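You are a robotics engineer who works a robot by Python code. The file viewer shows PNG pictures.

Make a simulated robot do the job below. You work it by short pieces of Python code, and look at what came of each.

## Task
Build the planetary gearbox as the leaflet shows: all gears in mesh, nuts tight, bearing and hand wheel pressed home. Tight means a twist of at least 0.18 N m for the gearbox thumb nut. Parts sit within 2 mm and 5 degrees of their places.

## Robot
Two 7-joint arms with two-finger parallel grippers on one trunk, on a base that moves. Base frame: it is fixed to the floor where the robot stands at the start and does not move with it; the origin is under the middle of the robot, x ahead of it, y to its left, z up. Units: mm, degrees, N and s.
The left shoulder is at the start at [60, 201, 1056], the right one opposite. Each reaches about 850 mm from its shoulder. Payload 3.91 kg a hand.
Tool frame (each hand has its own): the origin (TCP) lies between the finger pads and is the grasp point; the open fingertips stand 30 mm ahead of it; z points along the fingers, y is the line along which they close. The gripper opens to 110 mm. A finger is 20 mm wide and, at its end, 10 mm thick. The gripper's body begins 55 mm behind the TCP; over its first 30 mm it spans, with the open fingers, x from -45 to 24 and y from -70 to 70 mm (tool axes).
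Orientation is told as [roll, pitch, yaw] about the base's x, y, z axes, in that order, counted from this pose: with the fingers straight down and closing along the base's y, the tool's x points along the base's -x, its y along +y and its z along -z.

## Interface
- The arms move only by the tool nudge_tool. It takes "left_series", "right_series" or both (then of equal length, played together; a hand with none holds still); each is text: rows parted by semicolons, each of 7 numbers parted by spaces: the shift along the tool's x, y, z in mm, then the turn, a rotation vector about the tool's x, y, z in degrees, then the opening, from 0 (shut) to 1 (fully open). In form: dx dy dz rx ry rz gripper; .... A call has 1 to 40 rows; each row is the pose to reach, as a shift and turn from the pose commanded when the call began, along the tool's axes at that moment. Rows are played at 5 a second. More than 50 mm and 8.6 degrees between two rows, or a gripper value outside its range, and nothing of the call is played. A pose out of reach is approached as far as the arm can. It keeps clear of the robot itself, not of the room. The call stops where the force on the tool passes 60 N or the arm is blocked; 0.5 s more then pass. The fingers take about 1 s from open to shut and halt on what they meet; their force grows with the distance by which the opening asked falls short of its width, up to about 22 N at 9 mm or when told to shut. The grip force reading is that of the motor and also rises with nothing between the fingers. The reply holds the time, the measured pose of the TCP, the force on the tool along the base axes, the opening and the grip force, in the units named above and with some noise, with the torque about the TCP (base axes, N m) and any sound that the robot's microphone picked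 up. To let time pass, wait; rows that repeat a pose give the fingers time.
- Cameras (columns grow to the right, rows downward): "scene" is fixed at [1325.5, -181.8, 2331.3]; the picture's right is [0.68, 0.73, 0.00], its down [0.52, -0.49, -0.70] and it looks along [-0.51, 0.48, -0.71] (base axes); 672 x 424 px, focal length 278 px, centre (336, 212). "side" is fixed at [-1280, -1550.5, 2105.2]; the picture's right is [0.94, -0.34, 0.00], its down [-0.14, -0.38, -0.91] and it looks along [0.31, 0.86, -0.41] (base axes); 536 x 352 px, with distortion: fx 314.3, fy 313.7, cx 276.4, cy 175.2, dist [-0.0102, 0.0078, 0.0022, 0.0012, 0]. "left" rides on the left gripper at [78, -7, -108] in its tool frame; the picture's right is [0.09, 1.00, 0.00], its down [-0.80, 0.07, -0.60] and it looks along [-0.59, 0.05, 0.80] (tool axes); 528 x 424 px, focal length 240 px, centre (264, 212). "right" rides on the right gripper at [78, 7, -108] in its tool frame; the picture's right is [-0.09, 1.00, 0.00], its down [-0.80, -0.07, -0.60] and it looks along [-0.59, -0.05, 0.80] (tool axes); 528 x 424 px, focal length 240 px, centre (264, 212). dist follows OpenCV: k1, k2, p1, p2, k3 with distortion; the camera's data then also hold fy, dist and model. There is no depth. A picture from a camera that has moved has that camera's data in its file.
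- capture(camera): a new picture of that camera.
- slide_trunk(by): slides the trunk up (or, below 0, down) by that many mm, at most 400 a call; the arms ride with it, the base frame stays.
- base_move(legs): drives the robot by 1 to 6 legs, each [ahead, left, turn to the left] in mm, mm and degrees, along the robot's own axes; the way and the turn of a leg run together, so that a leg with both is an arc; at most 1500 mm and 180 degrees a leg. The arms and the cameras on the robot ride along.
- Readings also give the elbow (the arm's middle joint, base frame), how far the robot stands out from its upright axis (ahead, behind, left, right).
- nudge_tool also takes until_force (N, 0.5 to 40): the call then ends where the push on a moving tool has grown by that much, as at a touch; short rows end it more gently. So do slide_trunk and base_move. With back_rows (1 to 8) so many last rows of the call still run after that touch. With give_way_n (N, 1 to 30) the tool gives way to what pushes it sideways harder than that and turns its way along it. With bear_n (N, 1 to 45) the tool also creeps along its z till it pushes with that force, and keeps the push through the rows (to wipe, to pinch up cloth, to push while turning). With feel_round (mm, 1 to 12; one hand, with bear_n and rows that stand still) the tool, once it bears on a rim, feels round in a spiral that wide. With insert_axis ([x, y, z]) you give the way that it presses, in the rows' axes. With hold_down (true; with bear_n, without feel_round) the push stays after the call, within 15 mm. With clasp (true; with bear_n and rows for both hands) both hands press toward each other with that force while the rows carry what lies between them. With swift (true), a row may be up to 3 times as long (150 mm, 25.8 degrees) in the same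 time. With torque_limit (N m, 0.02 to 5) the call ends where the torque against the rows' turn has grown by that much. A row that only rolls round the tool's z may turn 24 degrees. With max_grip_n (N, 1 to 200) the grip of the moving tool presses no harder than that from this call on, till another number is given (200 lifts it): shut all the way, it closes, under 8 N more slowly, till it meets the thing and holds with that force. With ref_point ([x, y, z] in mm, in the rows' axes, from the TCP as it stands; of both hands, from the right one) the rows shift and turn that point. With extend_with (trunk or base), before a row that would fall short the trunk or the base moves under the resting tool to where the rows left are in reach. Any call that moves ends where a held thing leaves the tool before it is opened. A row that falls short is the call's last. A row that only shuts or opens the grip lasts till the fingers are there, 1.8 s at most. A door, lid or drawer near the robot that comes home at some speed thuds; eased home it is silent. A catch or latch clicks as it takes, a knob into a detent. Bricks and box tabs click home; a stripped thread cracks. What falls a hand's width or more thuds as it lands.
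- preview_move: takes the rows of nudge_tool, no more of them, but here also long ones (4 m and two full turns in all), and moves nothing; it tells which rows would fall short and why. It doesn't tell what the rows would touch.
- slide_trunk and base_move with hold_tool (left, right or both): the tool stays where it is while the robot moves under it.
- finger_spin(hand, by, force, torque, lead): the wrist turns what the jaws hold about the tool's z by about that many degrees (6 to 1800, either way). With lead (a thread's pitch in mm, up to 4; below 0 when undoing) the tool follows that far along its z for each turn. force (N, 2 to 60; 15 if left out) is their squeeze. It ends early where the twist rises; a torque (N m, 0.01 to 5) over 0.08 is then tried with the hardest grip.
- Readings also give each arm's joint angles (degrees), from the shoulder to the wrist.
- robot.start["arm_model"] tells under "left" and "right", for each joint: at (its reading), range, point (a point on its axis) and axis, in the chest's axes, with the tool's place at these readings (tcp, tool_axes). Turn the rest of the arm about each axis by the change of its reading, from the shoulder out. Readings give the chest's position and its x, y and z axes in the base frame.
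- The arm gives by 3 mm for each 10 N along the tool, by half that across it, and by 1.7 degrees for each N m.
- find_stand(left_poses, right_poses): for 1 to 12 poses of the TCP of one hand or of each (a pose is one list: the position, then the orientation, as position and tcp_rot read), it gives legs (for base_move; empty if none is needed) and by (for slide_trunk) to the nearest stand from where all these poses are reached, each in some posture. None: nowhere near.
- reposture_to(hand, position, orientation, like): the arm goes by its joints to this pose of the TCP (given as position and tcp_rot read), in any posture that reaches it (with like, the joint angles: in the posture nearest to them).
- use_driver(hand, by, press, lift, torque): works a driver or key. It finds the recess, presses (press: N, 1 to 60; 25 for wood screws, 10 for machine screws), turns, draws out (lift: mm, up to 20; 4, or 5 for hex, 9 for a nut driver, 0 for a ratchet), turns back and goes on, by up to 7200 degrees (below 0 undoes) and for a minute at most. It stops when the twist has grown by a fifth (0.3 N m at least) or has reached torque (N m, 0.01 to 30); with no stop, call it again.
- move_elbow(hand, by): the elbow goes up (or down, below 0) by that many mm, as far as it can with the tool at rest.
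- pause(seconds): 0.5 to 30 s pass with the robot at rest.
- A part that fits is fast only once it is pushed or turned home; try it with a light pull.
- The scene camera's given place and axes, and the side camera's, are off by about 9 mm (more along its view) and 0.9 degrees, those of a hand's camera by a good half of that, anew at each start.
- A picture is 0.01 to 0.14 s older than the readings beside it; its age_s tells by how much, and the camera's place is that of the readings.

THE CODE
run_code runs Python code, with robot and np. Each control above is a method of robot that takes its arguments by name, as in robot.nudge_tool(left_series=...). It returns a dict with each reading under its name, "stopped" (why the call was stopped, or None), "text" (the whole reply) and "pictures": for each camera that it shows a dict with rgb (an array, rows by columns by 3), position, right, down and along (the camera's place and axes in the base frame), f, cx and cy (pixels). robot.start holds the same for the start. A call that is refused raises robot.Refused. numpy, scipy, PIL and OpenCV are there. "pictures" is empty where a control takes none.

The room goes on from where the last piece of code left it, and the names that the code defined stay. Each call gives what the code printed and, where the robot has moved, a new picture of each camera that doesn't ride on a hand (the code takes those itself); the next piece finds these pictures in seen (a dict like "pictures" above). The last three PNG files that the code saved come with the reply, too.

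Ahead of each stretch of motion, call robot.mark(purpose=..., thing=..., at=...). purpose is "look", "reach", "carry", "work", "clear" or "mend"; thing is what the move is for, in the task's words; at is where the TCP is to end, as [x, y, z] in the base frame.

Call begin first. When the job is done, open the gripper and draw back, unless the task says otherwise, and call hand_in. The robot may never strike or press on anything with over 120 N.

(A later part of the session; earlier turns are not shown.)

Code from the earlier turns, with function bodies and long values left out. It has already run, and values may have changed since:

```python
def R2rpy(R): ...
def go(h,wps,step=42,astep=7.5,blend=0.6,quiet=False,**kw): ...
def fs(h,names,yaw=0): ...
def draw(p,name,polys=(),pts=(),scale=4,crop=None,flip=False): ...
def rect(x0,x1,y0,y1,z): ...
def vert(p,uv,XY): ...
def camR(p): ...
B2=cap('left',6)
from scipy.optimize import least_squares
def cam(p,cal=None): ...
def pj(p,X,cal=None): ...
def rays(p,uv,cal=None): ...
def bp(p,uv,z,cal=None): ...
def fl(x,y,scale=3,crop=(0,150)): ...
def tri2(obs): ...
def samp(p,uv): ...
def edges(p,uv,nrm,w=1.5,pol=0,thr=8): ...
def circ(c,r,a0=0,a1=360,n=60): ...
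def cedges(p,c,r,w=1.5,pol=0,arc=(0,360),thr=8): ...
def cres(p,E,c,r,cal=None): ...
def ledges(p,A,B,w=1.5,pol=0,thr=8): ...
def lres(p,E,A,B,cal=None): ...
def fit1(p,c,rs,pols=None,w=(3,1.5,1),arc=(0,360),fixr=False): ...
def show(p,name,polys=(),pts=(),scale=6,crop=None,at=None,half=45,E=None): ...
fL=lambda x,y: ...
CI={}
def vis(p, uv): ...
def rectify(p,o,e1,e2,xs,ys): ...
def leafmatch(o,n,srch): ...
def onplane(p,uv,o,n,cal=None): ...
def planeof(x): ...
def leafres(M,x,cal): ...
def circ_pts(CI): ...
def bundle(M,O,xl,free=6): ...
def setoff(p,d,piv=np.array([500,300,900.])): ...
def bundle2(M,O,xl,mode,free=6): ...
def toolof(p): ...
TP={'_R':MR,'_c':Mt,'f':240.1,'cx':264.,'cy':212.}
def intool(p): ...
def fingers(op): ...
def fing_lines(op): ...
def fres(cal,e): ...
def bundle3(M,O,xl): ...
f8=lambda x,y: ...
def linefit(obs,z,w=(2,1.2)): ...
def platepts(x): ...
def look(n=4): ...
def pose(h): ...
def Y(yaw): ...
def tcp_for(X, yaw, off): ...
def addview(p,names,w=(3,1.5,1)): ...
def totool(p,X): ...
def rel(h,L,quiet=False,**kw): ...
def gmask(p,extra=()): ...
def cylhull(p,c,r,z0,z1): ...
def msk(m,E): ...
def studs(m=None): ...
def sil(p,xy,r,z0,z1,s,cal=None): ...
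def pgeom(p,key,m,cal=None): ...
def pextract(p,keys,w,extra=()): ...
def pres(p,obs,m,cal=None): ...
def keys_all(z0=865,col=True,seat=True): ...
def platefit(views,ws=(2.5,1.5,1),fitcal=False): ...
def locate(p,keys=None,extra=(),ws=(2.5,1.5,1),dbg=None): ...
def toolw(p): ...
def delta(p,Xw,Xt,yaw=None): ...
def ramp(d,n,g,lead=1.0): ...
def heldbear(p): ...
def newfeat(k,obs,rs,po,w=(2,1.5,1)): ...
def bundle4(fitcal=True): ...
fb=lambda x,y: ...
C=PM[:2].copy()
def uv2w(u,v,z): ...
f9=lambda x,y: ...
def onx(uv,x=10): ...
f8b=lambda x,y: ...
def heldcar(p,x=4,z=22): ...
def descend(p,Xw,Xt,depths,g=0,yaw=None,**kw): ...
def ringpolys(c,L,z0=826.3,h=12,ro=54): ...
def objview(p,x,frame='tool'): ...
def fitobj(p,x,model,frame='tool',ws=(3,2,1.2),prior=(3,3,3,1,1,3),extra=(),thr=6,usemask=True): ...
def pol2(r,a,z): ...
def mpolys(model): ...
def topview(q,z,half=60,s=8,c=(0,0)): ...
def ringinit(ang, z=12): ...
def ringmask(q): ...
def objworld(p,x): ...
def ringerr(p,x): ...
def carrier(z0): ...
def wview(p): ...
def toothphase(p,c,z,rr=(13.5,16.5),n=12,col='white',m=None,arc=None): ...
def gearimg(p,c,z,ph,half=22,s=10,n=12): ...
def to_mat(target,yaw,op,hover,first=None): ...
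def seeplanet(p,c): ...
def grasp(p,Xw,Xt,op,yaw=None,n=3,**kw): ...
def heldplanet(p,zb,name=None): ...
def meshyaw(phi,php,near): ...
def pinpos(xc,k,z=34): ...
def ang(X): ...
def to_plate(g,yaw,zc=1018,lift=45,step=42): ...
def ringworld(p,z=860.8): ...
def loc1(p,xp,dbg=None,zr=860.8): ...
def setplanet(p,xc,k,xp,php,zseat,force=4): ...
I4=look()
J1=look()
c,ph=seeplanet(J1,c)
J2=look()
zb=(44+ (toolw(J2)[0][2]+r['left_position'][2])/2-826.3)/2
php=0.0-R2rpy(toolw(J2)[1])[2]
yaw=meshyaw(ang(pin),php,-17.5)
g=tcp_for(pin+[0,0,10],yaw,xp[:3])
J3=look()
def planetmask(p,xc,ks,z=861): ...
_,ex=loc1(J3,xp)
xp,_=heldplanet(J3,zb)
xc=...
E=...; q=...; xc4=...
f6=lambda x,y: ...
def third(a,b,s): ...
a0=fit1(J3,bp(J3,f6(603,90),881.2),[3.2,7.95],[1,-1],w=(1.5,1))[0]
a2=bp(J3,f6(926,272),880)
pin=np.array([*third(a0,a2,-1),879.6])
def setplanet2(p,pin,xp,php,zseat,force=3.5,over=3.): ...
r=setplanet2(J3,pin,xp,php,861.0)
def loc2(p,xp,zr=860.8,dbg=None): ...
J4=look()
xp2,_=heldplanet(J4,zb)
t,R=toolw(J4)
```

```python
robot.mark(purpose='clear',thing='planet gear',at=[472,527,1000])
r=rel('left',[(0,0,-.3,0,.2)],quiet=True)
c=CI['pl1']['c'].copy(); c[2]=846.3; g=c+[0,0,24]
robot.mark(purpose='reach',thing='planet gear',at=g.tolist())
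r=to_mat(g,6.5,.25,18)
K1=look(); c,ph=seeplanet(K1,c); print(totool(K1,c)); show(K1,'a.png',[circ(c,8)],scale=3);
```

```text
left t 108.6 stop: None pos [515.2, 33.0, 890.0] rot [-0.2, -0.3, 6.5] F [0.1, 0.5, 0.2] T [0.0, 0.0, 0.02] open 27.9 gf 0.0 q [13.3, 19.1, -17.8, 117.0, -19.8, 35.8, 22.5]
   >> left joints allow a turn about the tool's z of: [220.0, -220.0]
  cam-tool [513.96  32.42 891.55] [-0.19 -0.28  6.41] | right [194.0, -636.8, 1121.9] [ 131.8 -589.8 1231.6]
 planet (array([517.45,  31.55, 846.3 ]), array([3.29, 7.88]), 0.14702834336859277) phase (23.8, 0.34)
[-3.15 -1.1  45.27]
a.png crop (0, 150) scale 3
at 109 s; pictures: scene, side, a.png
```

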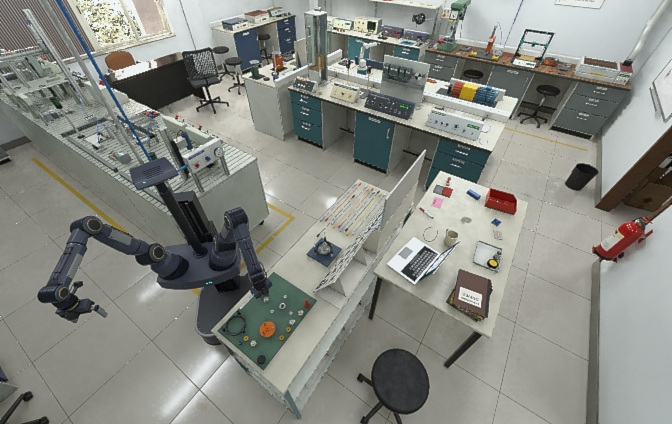

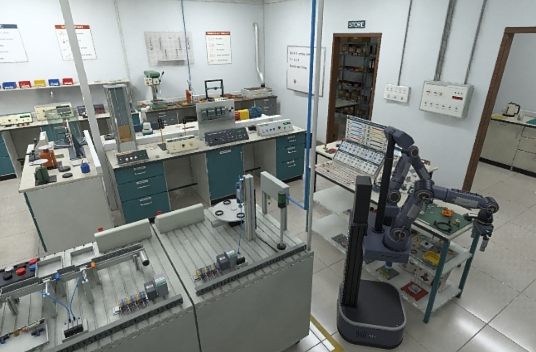

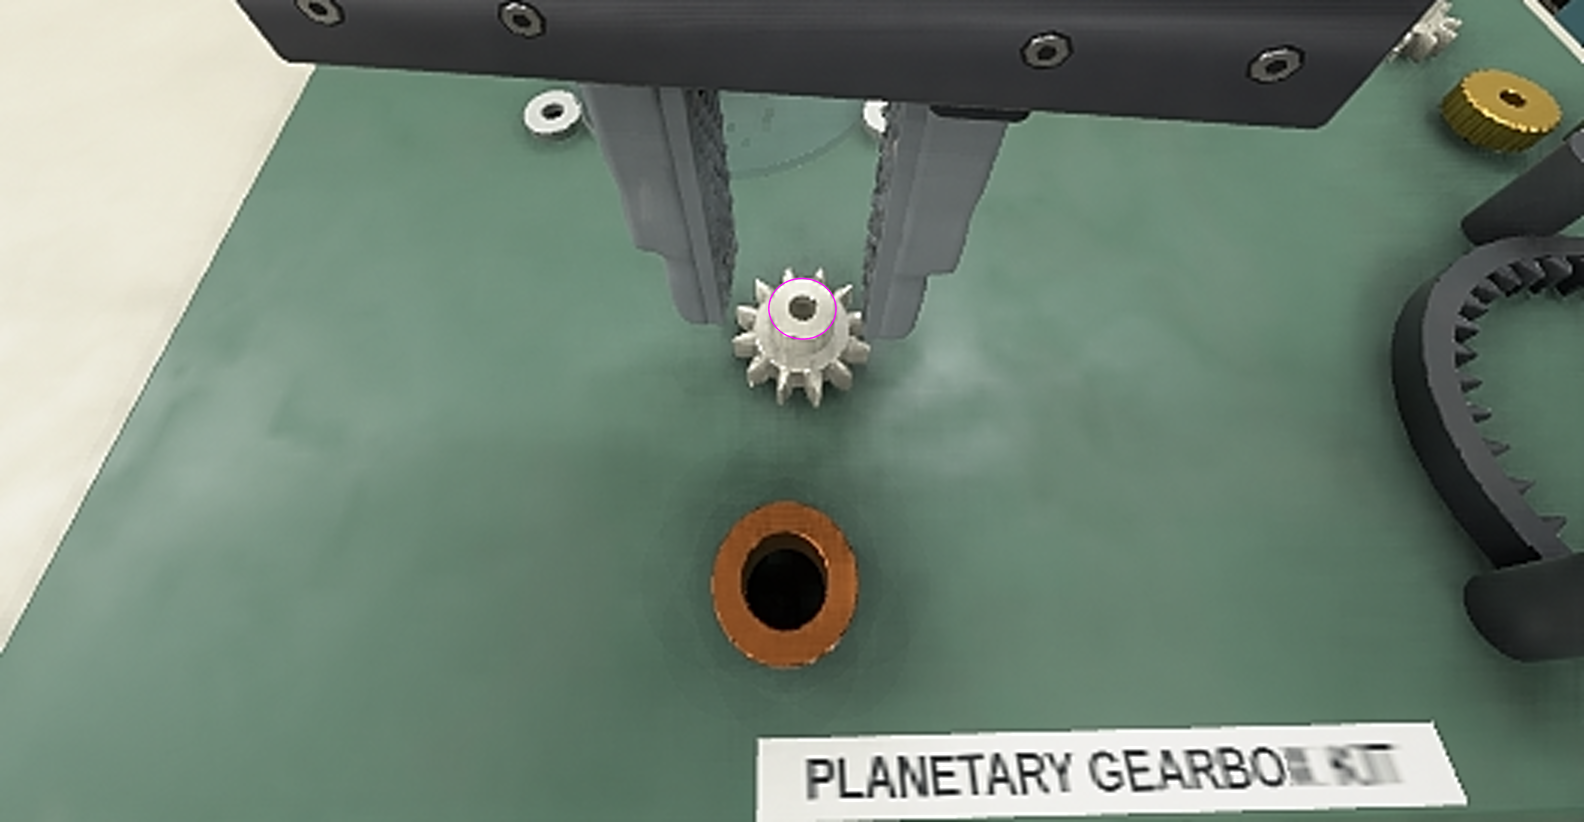

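```python
r=grasp(K1,c,[0,0,24],.24)
K2=look(); zb=(44+ (toolw(K2)[0][2]+r['left_position'][2])/2-826.3)/2; print(zb)
xp,ph2=heldplanet(K2,zb); php=23.7-R2rpy(toolw(K2)[1])[2]; print(php)
assert 13<r['left_opening']<16.5
pin=np.array([482.5,475.6,879.6]); yaw=meshyaw(ang(pin),php,42.5); g=tcp_for(pin+[0,0,10],yaw,xp[:3]); print(pin,ang(pin),yaw,g)
robot.mark(purpose='carry',thing='planet gear',at=[g[0],g[1],905.5])
r=to_plate(g,yaw)
K3=look(); loc2(K3,xp); xp,_=heldplanet(K3,zb)
show(K3,'a.png',[circ([*a0[:2],881.2],8),circ([472.3,526.8,881.2],8),circ(pin,2),circ([*pin[:2],861],6)],crop=(150,170,360,350),scale=6);
```

```text
d [-3.27 -1.18 21.27 -0.19  0.28 -0.  ]
left t 111.4 stop: None pos [519.1, 30.6, 869.0] rot [0.0, 0.0, 6.5] F [0.3, 0.0, -0.3] T [0.03, 0.02, -0.03] open 15.1 gf 22.3 q [14.3, 23.1, -17.7, 116.4, -19.4, 32.7, 22.5]
   >> left joints allow a turn about the tool's z of: [220.0, -220.0]
  cam-tool [518.26  30.78 870.27] [ 0.05 -0.04  6.45] | right [193.9, -636.9, 1121.9] [ 131.7 -590.  1231.6]
43.66677863348474
  held [-0.55 -0.26 43.67] [3.27 7.99] phase in hand (15.2, 0.53)
17.252639889570496
[482.5 475.6 879.6] -106.16938698962491 37.7361340896793 [481.91 475.47 933.27]
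left t 115.7 stop: None pos [485.5, 475.6, 931.6] rot [0.2, 0.2, 37.6] F [0.8, 0.0, 0.0] T [-0.02, 0.0, 0.03] open 15.1 gf 22.5 q [66.1, 34.4, -35.0, 63.8, 21.4, 67.3, -29.6]
   >> left joints allow a turn about the tool's z of: [160.0, -220.0]
  cam-tool [484.4  474.58 931.93] [ 0.18  0.29 37.34] | right [194.5, -635.1, 1122.7] [ 131.8 -590.2 1231.3]
  locate [ 0.22 -0.52  1.02 -0.06 -0.06  0.04] sd [0.13 0.08 0.11] med 0.07 8
  held [-0.56 -0.03 43.67] [3.27 7.85] phase in hand (12.7, 0.28)
a.png crop (150, 170) scale 6
at 116 s; pictures: scene, side, a.png
```

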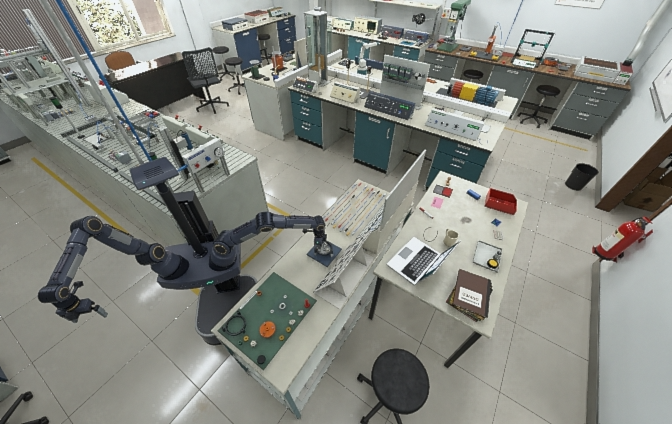

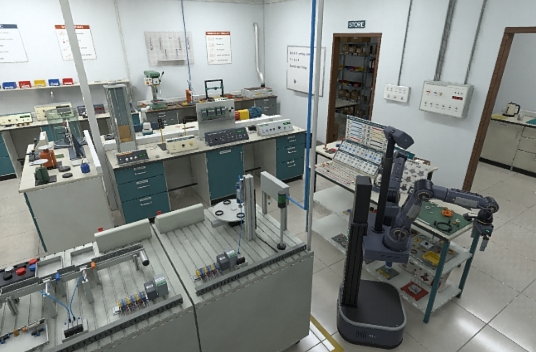

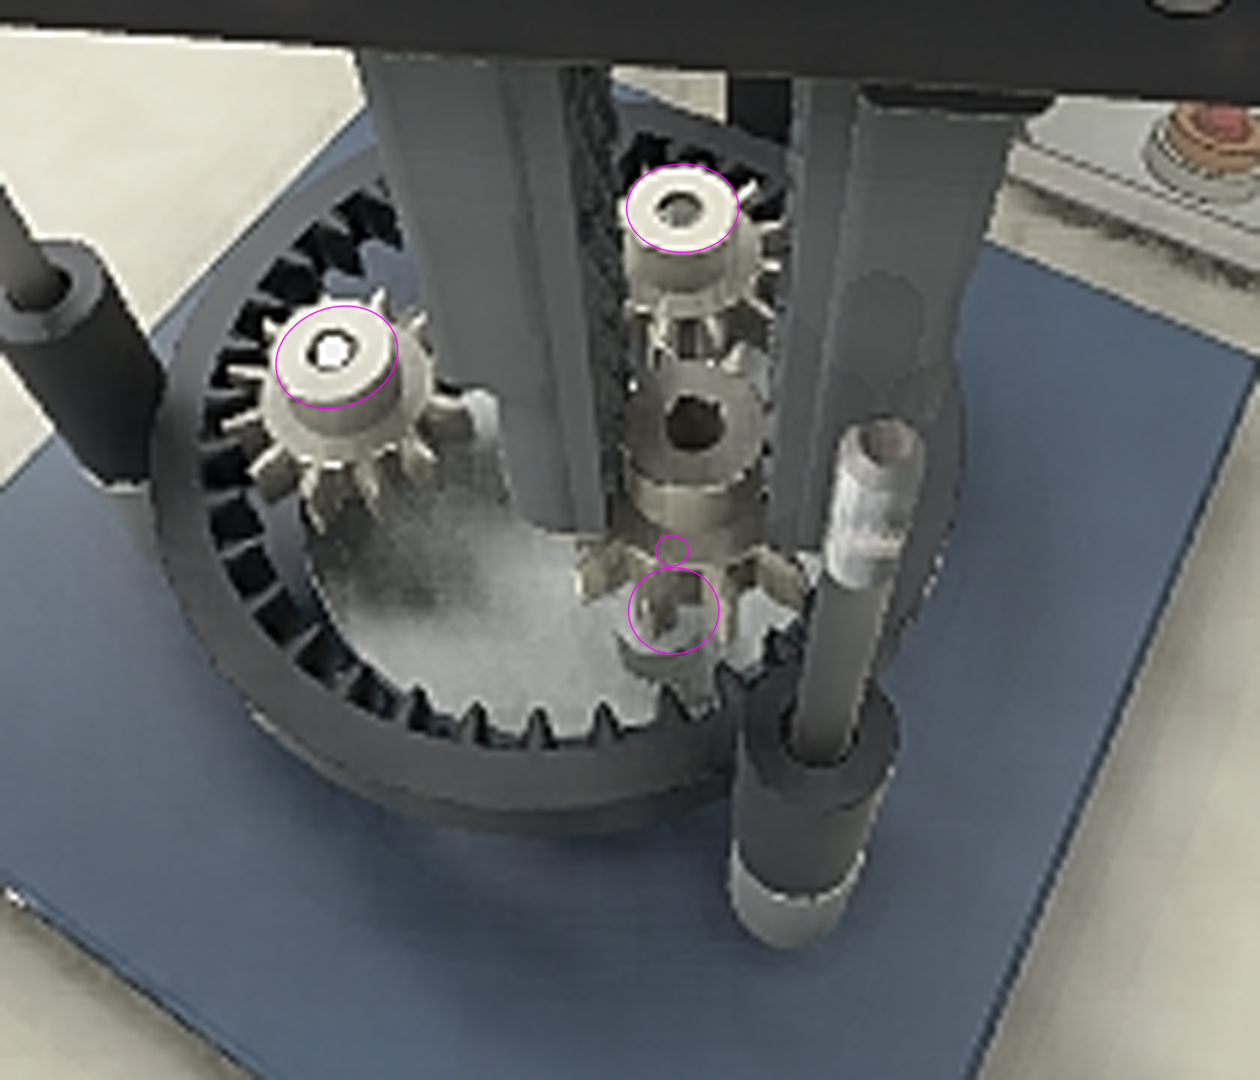

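```python
a0=fit1(K3,[*a0[:2],881.2],[7.95],[-1],w=(2,1.5,1))[0]; a1=fit1(K3,[472.3,527.5,881.2],[7.95],[-1],w=(2,1.5,1))[0]
pin=np.array([*third(a0,a1,1),879.6]); print(a0,a1,np.linalg.norm(a0-a1),pin)
col=fit1(K3,[*pin[:2],861],[6],[-1],w=(1.5,1),arc=(150,250),fixr=True); print(col)
r=setplanet2(K3,pin,xp,php,861.0)
K4=look(); loc2(K4,xp); xp2,_=heldplanet(K4,zb); t,R=toolw(K4); print('planet bottom',t+R@xp2[:3])
show(K4,'a.png',crop=(150,170,360,330),scale=7);
```

```text
[521.14 509.98 881.2 ] [472.56 528.22 881.2 ] 51.88981394933182 [481.03 476.98 879.6 ]
(array([481.05, 477.03, 861.  ]), array([6.]), 0.10094935744460586)
  pin [481.03 476.98 879.6 ] yaw 37.38300879153884 -> 44.793649674021594 h 28.288787101761955 to pin 9.688787101761932
  first [ 1.54  4.52  2.02  0.06 -0.13 -7.41  0.  ] last [ 1.4   4.47 31.3   0.06 -0.13 -7.41  0.  ]
left t 117.5 stop: stopped in row 6 (left hand): the force on the tool changed by as much as was asked; the commanded pose now lies on the row's line, as far along as the tool got pos [479.9, 478.4, 921.8] rot [0.2, -0.1, 45.0] F [0.0, -0.8, 0.1] T [0.0, -0.01, -0.01] open 15.1 gf 21.8 q [66.3, 35.2, -36.0, 64.7, 22.9, 65.8, -23.7]
   >> left joints allow a turn about the tool's z of: [160.0, -210.0]
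   >> stopped in row 6 (left hand): the force on the tool changed by as much as was asked; the commanded pose now lies on the row's line, as far along as the tool got
  cam-tool [478.18 478.22 922.55] [ 0.31 -0.15 44.99] | right [194.6, -635.1, 1122.7] [ 131.9 -590.2 1231.3]
  locate [ 1.41 -0.24  0.39 -0.19  0.03 -0.05] sd [0.15 0.1  0.12] med 0.08 7
  held [-0.51 -0.12 43.67] [3.2  7.99] phase in hand (14.2, 0.33)
planet bottom [479.92 477.95 879.04]
a.png crop (150, 170) scale 7
at 118 s; pictures: scene, side, a.png
```

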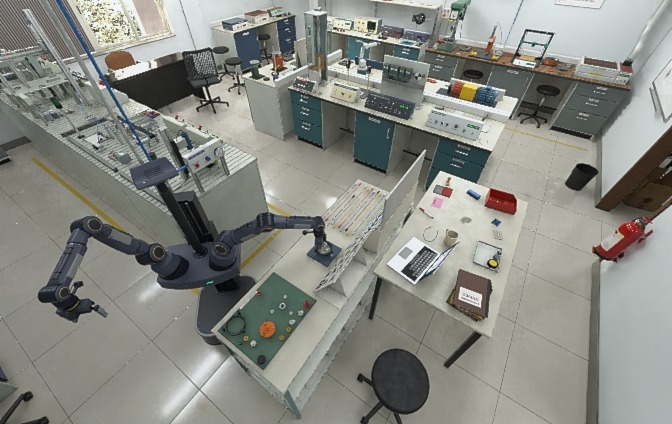

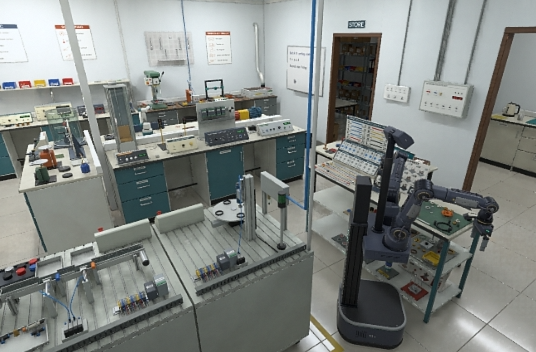

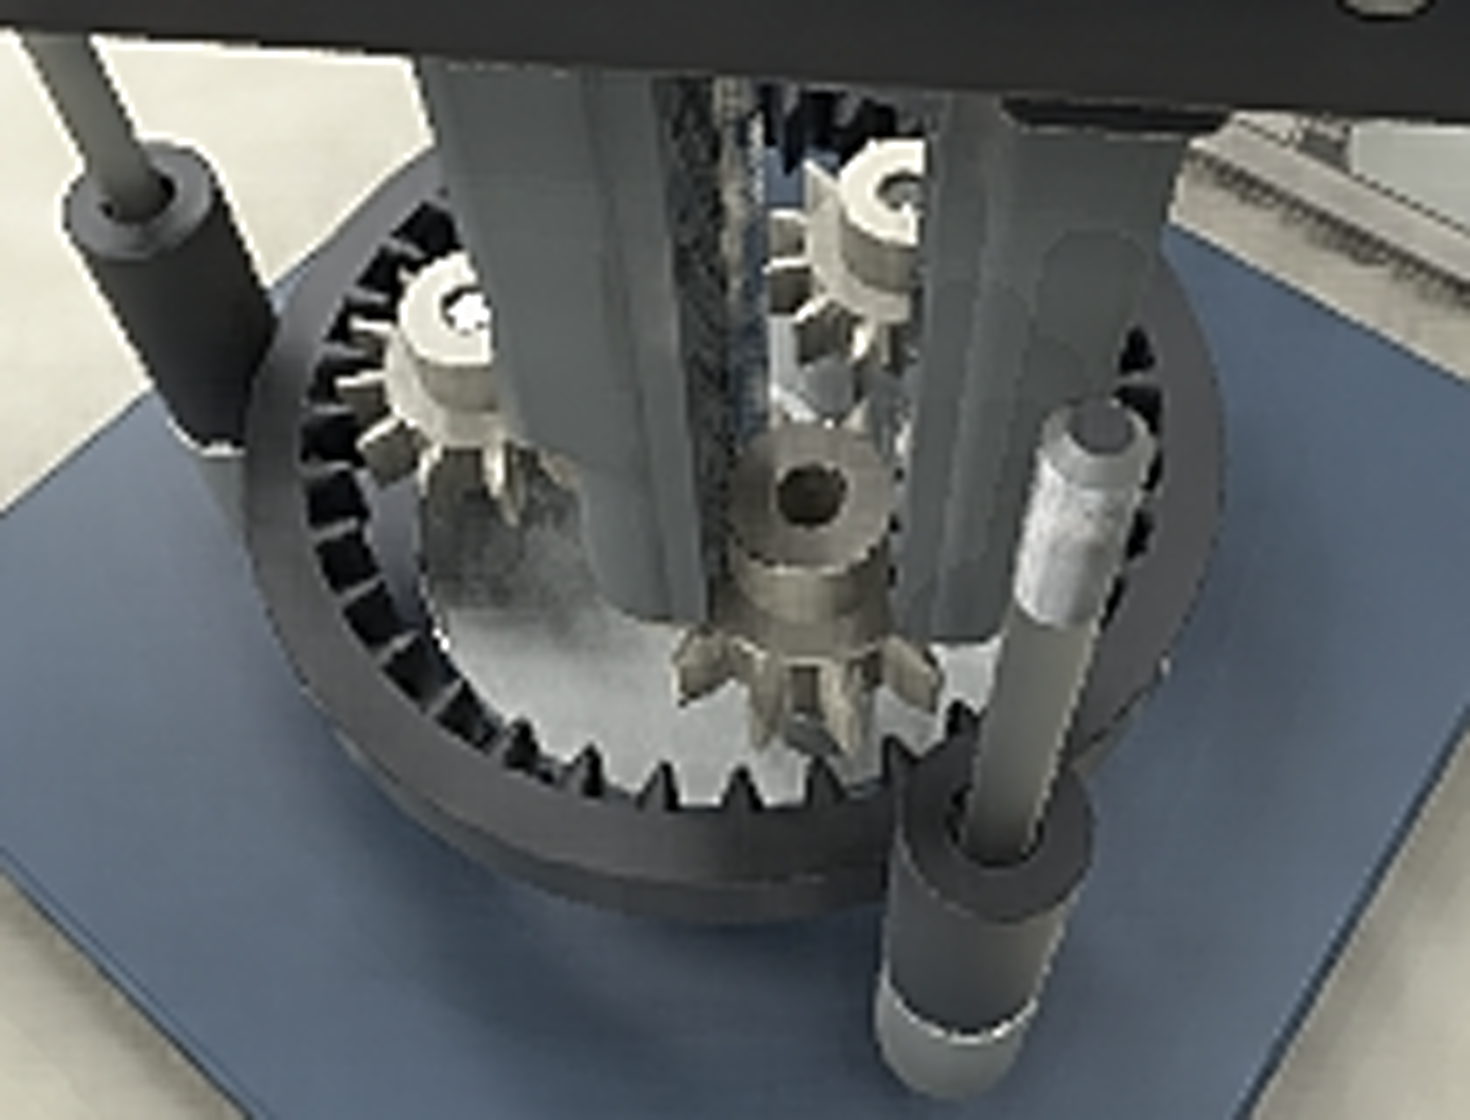

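```python
def fithub(p,c,r=7.95,extra=(),ws=(2,1.5,1),pol=-1):
    m=gmask(p,extra); c=np.array(c,float)
    for w in ws:
        E=msk(m,cedges(p,c,r,w,pol)); s=least_squares(lambda v:cres(p,E,np.array([*v,c[2]]),r),c[:2],loss='soft_l1',f_scale=.25); c[:2]=s.x
    return c,len(E),round(float(np.median(abs(s.fun))),2)
b0=fithub(K4,a0); b1=fithub(K4,a1); print(b0,b1,third(b0[0],b1[0],1))
show(K4,'a.png',[circ(b0[0],8),circ(b1[0],8),circ([*pin[:2],861],6),circ([*pin[:2],851],6)],crop=(190,180,320,300),scale=9);
```

```text
numpy/_core/fromnumeric.py:3860: RuntimeWarning: Mean of empty slice.
  return _methods._mean(a, axis=axis, dtype=dtype,
numpy/_core/_methods.py:144: RuntimeWarning: invalid value encountered in scalar divide
  ret = ret.dtype.type(ret / rcount)
(array([521.46, 509.86, 881.2 ]), 15, 0.12) (array([472.56, 528.22, 881.2 ]), 0, nan) [481.2  476.91]
a.png crop (190, 180) scale 9
at 118 s; pictures: a.png
```

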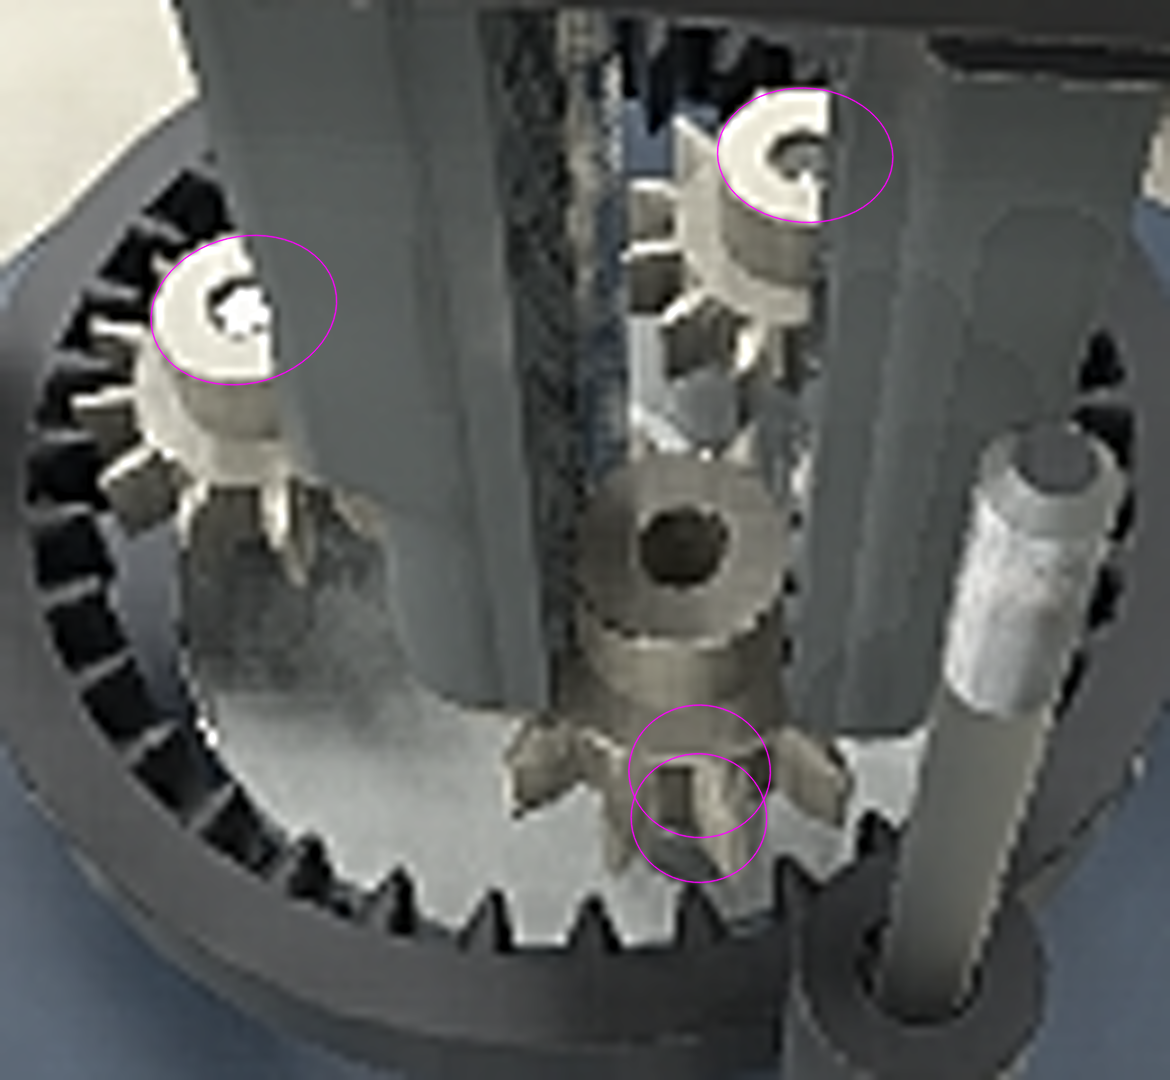

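```python
robot.mark(purpose='mend',thing='planet gear',at=[481,477,905])
pin=np.array([481.1,476.95,879.6]); h=879.04-861
r=descend(K4,pin,xp2[:3],[-1.2,-1.2]+list(np.linspace(.5,h+3,11)),until_force=3.5)
K5=look(); loc2(K5,xp); xp2,_=heldplanet(K5,zb); t,R=toolw(K5); print('planet bottom',t+R@xp2[:3])
show(K5,'a.png',crop=(150,170,360,330),scale=7);
```

```text
first [-0.13 -1.46 -1.21  0.1  -0.   -0.    0.  ] last [-0.13 -1.54 21.03  0.1  -0.   -0.    0.  ]
left t 119.2 stop: stopped in row 6 (left hand): the force on the tool changed by as much as was asked; the commanded pose now lies on the row's line, as far along as the tool got pos [481.1, 477.9, 920.4] rot [-0.1, 0.1, 45.1] F [-0.4, -0.4, 0.3] T [-0.02, -0.02, 0.0] open 15.1 gf 22.5 q [66.7, 35.4, -35.7, 64.4, 23.3, 66.0, -23.8]
   >> left joints allow a turn about the tool's z of: [160.0, -210.0]
   >> stopped in row 6 (left hand): the force on the tool changed by as much as was asked; the commanded pose now lies on the row's line, as far along as the tool got
  cam-tool [478.87 477.6  921.86] [-0.17  0.09 44.93] | right [194.5, -635.1, 1122.7] [ 131.8 -590.2 1231.3]
  locate [ 1.97  0.39 -0.12 -0.19  0.1   0.01] sd [0.24 0.16 0.16] med 0.06 6
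  held [-0.43 -0.14 43.67] [3.18 7.89] phase in hand (14.2, 0.31)
planet bottom [481.02 477.57 877.8 ]
a.png crop (150, 170) scale 7
at 119 s; pictures: scene, side, a.png
```

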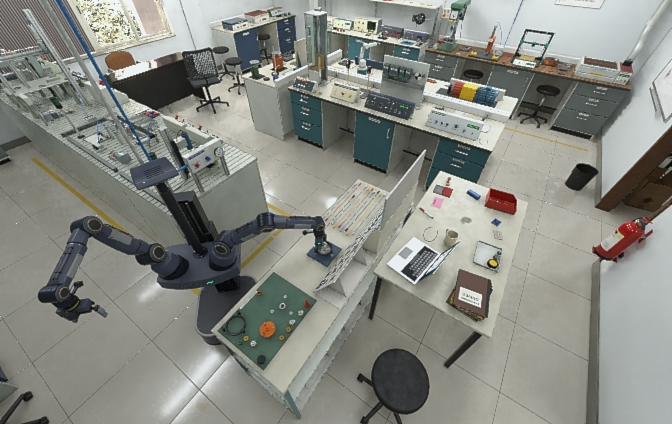

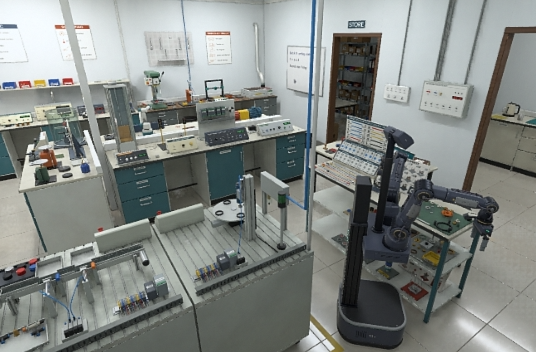

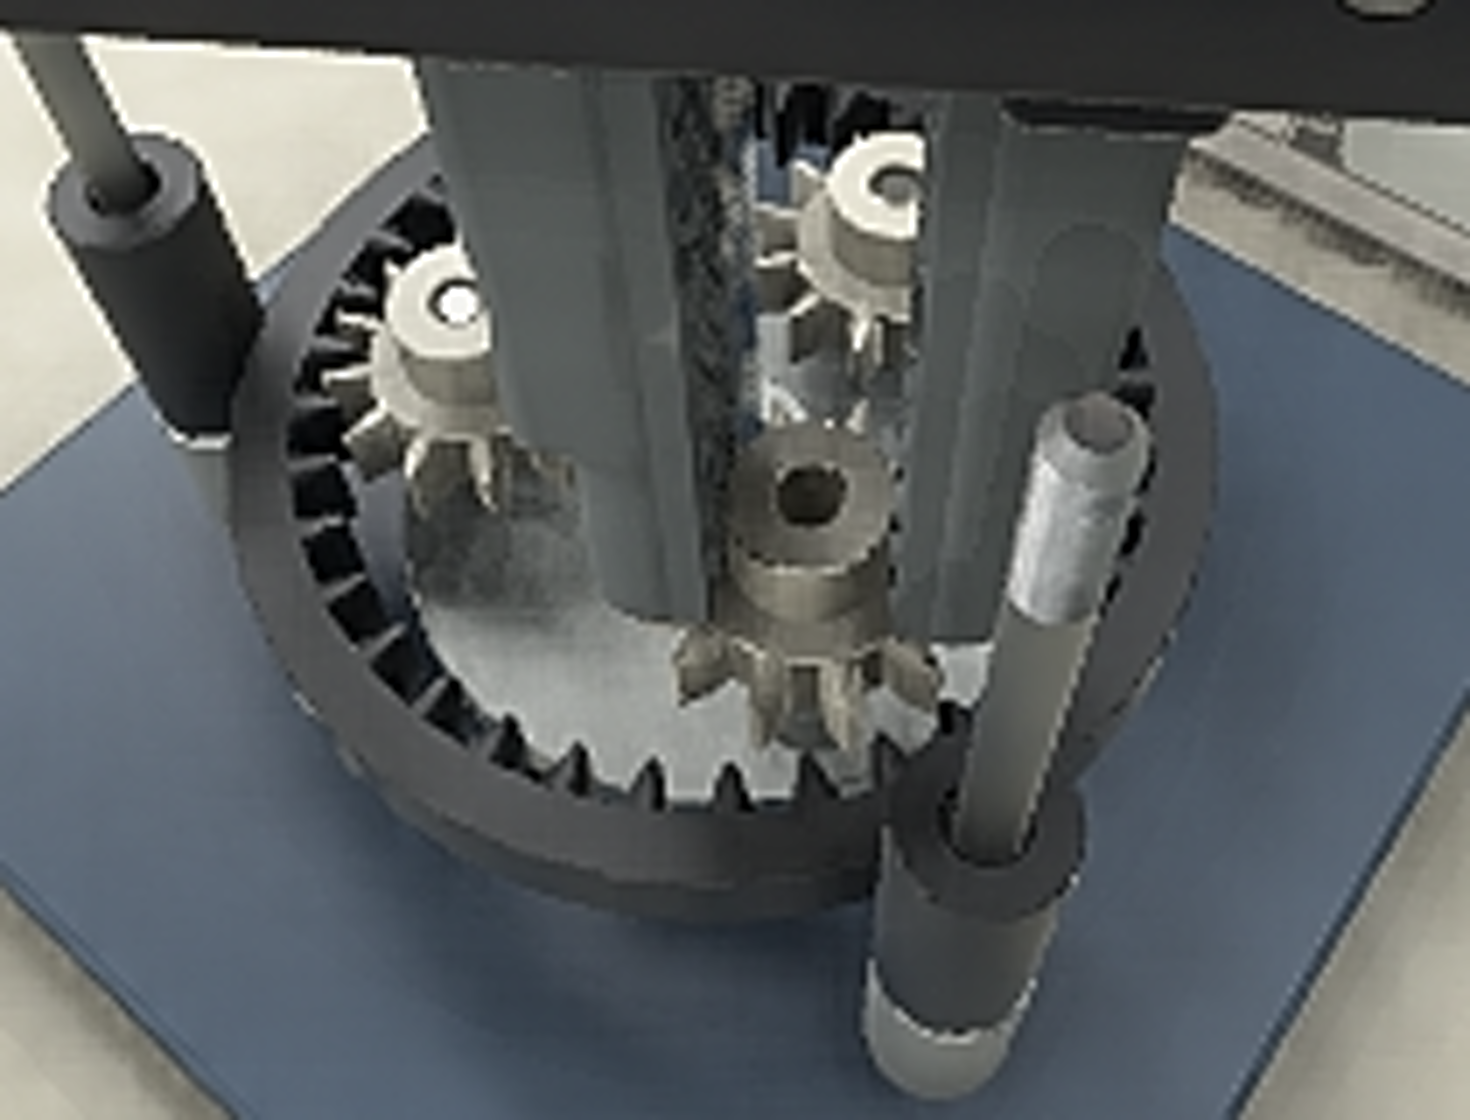

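```python
print(fithub(K5,a0),fit1(K5,a1,[7.95],[-1],w=(2,1.5,1),arc=(100,260),fixr=True))
pin=np.array([480.9,476.6,879.6]); h=877.8-861
r=descend(K5,pin,xp2[:3],[0,.3]+list(np.linspace(1.5,h+3,11)),until_force=6)
K6=look(); loc2(K6,xp); xp2,_=heldplanet(K6,zb); t,R=toolw(K6); print('planet bottom',t+R@xp2[:3])
show(K6,'a.png',crop=(150,170,360,330),scale=7);
```

```text
(array([521.48, 510.11, 881.2 ]), 16, 0.11) (array([473.02, 528.69, 881.2 ]), array([7.95]), 0.13091493784087066)
  first [ 0.88 -0.69  0.01 -0.12 -0.14  0.    0.  ] last [ 0.78 -0.61 19.81 -0.12 -0.14  0.    0.  ]
left t 122.0 stop: None pos [479.9, 476.9, 903.4] rot [-0.2, -0.1, 45.1] F [0.1, -0.3, 4.1] T [0.01, -0.01, -0.01] open 15.1 gf 22.2 q [67.1, 36.7, -35.1, 65.4, 23.9, 63.7, -24.3]
   >> left joints allow a turn about the tool's z of: [170.0, -210.0]
  cam-tool [478.8  475.97 904.63] [-0.16 -0.18 45.05] | right [194.3, -635.5, 1122.6] [ 131.6 -590.6 1231.2]
  locate [ 1.14  1.38  0.6  -0.29  0.14 -0.12] sd [0.23 0.17 0.17] med 0.06 5
  held [-0.34 -0.17 43.67] [3.33 8.  ] phase in hand (17.6, 0.35)
planet bottom [480.24 476.59 861.13]
a.png crop (150, 170) scale 7
at 122 s; pictures: scene, side, a.png
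```

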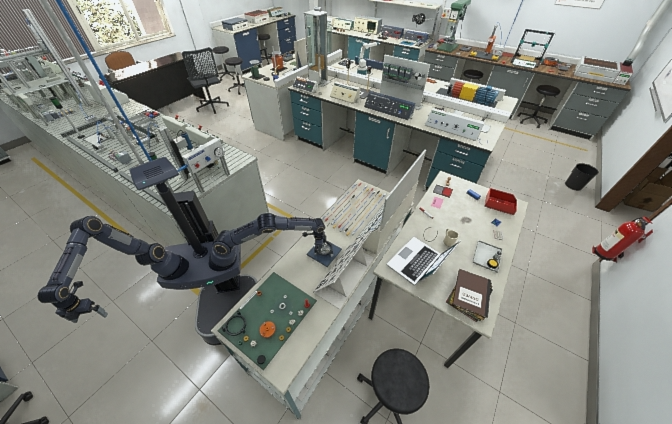

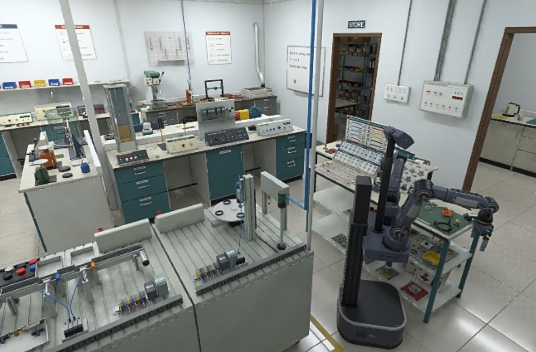

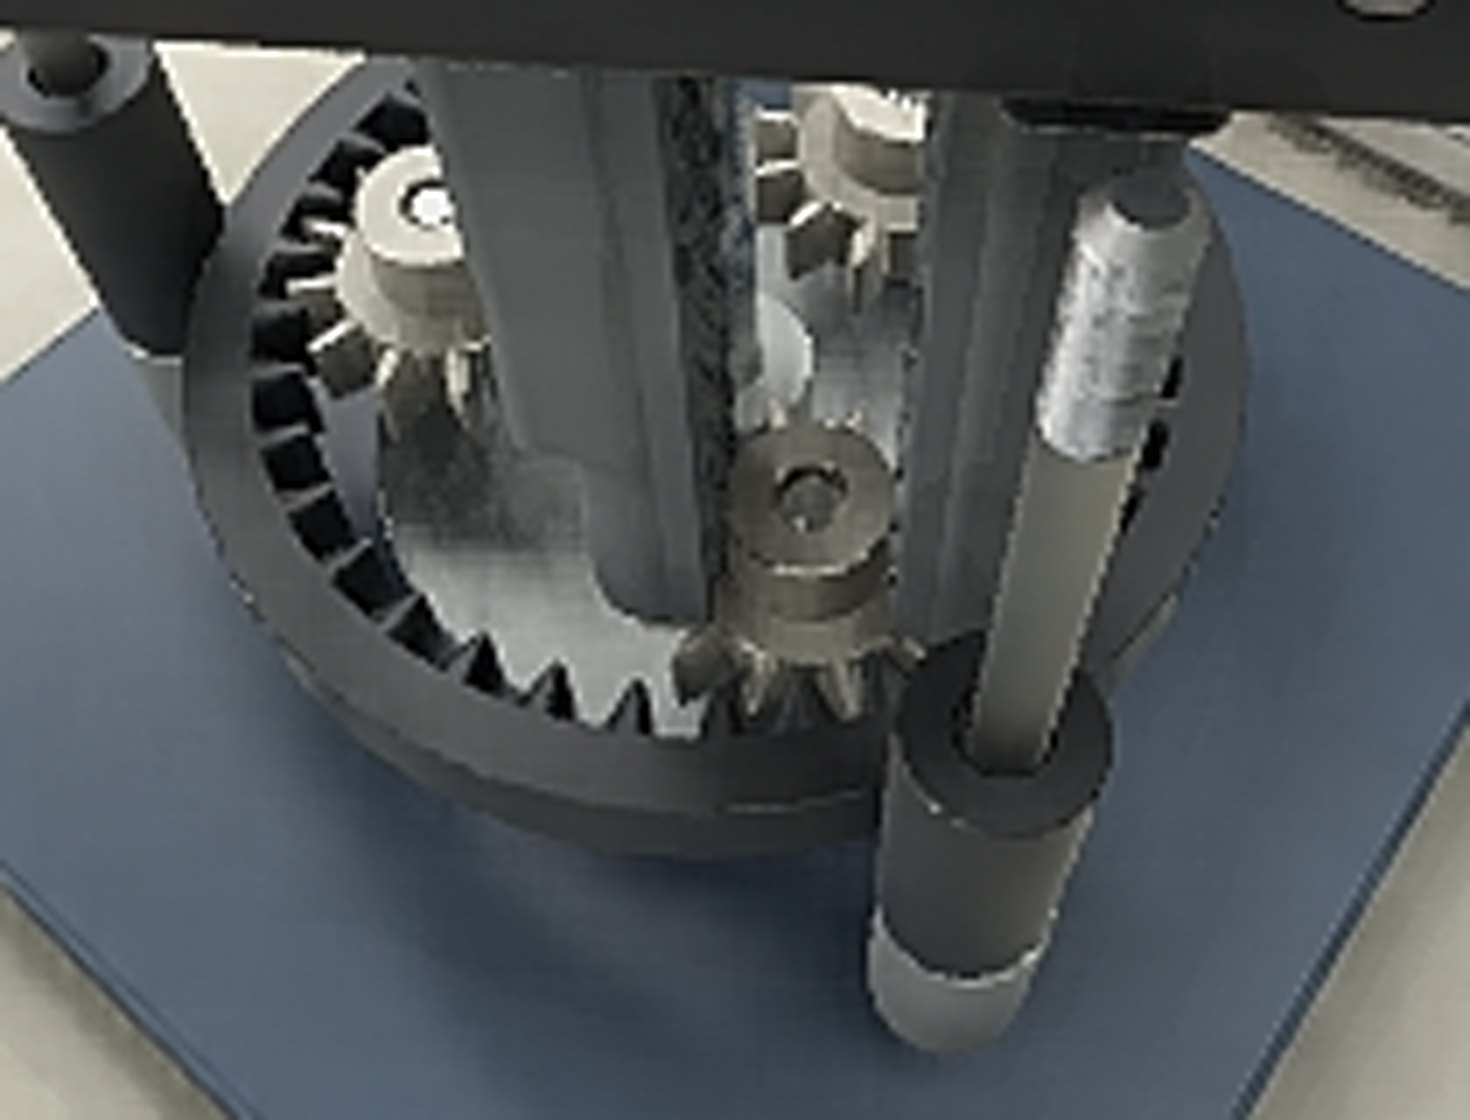

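```python
robot.mark(purpose='clear',thing='planet gear',at=[480,477,1000])
r=rel('left',[(0,0,-1.5,0,.2)],quiet=True)
p0,_=pose('left')
r=go('left',[([p0[0],p0[1],975],None,.22),([p0[0]+2,p0[1]+2,1005],Y(35),.3)],blend=.5)
K7=look(); locate(K7,keys=keys_all(902,col=False,seat=False)+[('edge',2)])
hubs=[fithub(K7,c) for c in (a0,a1,[481,477,881.2])]; print(hubs); HB=[h[0] for h in hubs]; print(np.mean(HB,0),[ang(h) for h in HB])
show(K7,'a.png',[circ(h,8) for h in HB],at=[*C,880],half=(75,65),scale=8)
OH=CI['ohub']['c']
show(J1,'b.png',[circ([*OH[:2],826.3],17.5),circ([*OH[:2],853.1],40)],crop=(468,130,528,200),scale=14)
show(B2,'c.png',[circ(OH,10),circ([*OH[:2],853.1],40)],at=OH,half=(70,70),scale=7);
```

```text
left t 124.4 stop: None pos [481.7, 478.1, 1004.8] rot [0.2, -0.2, 35.0] F [0.5, 0.7, -0.5] T [0.01, 0.0, 0.0] open 32.9 gf 0.1 q [66.5, 29.3, -35.2, 58.4, 18.6, 76.6, -30.6]
   >> left joints allow a turn about the tool's z of: [150.0, -220.0]
  cam-tool [ 480.82  478.84 1004.2 ] [ 0.18  0.02 35.03] | right [194.5, -635.1, 1122.8] [ 131.8 -590.2 1231.3]
  locate [ 0.39 -0.73  0.89  0.06 -0.08 -0.1 ] sd [0.09 0.09 0.08] med 0.08 11
[(array([520.95, 509.19, 881.2 ]), 41, 0.12), (array([472.48, 527.92, 881.2 ]), 38, 0.11), (array([480.34, 476.68, 881.2 ]), 50, 0.13)]
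[491.25 504.6  881.2 ] [np.float64(9.099956316531799), np.float64(127.94608245966303), np.float64(-110.7770346926311)]
a.png crop (177, 204) scale 8
b.png crop (468, 130) scale 14
c.png crop (118, 296) scale 7
at 124 s; pictures: scene, side, a.png, b.png, c.png
```

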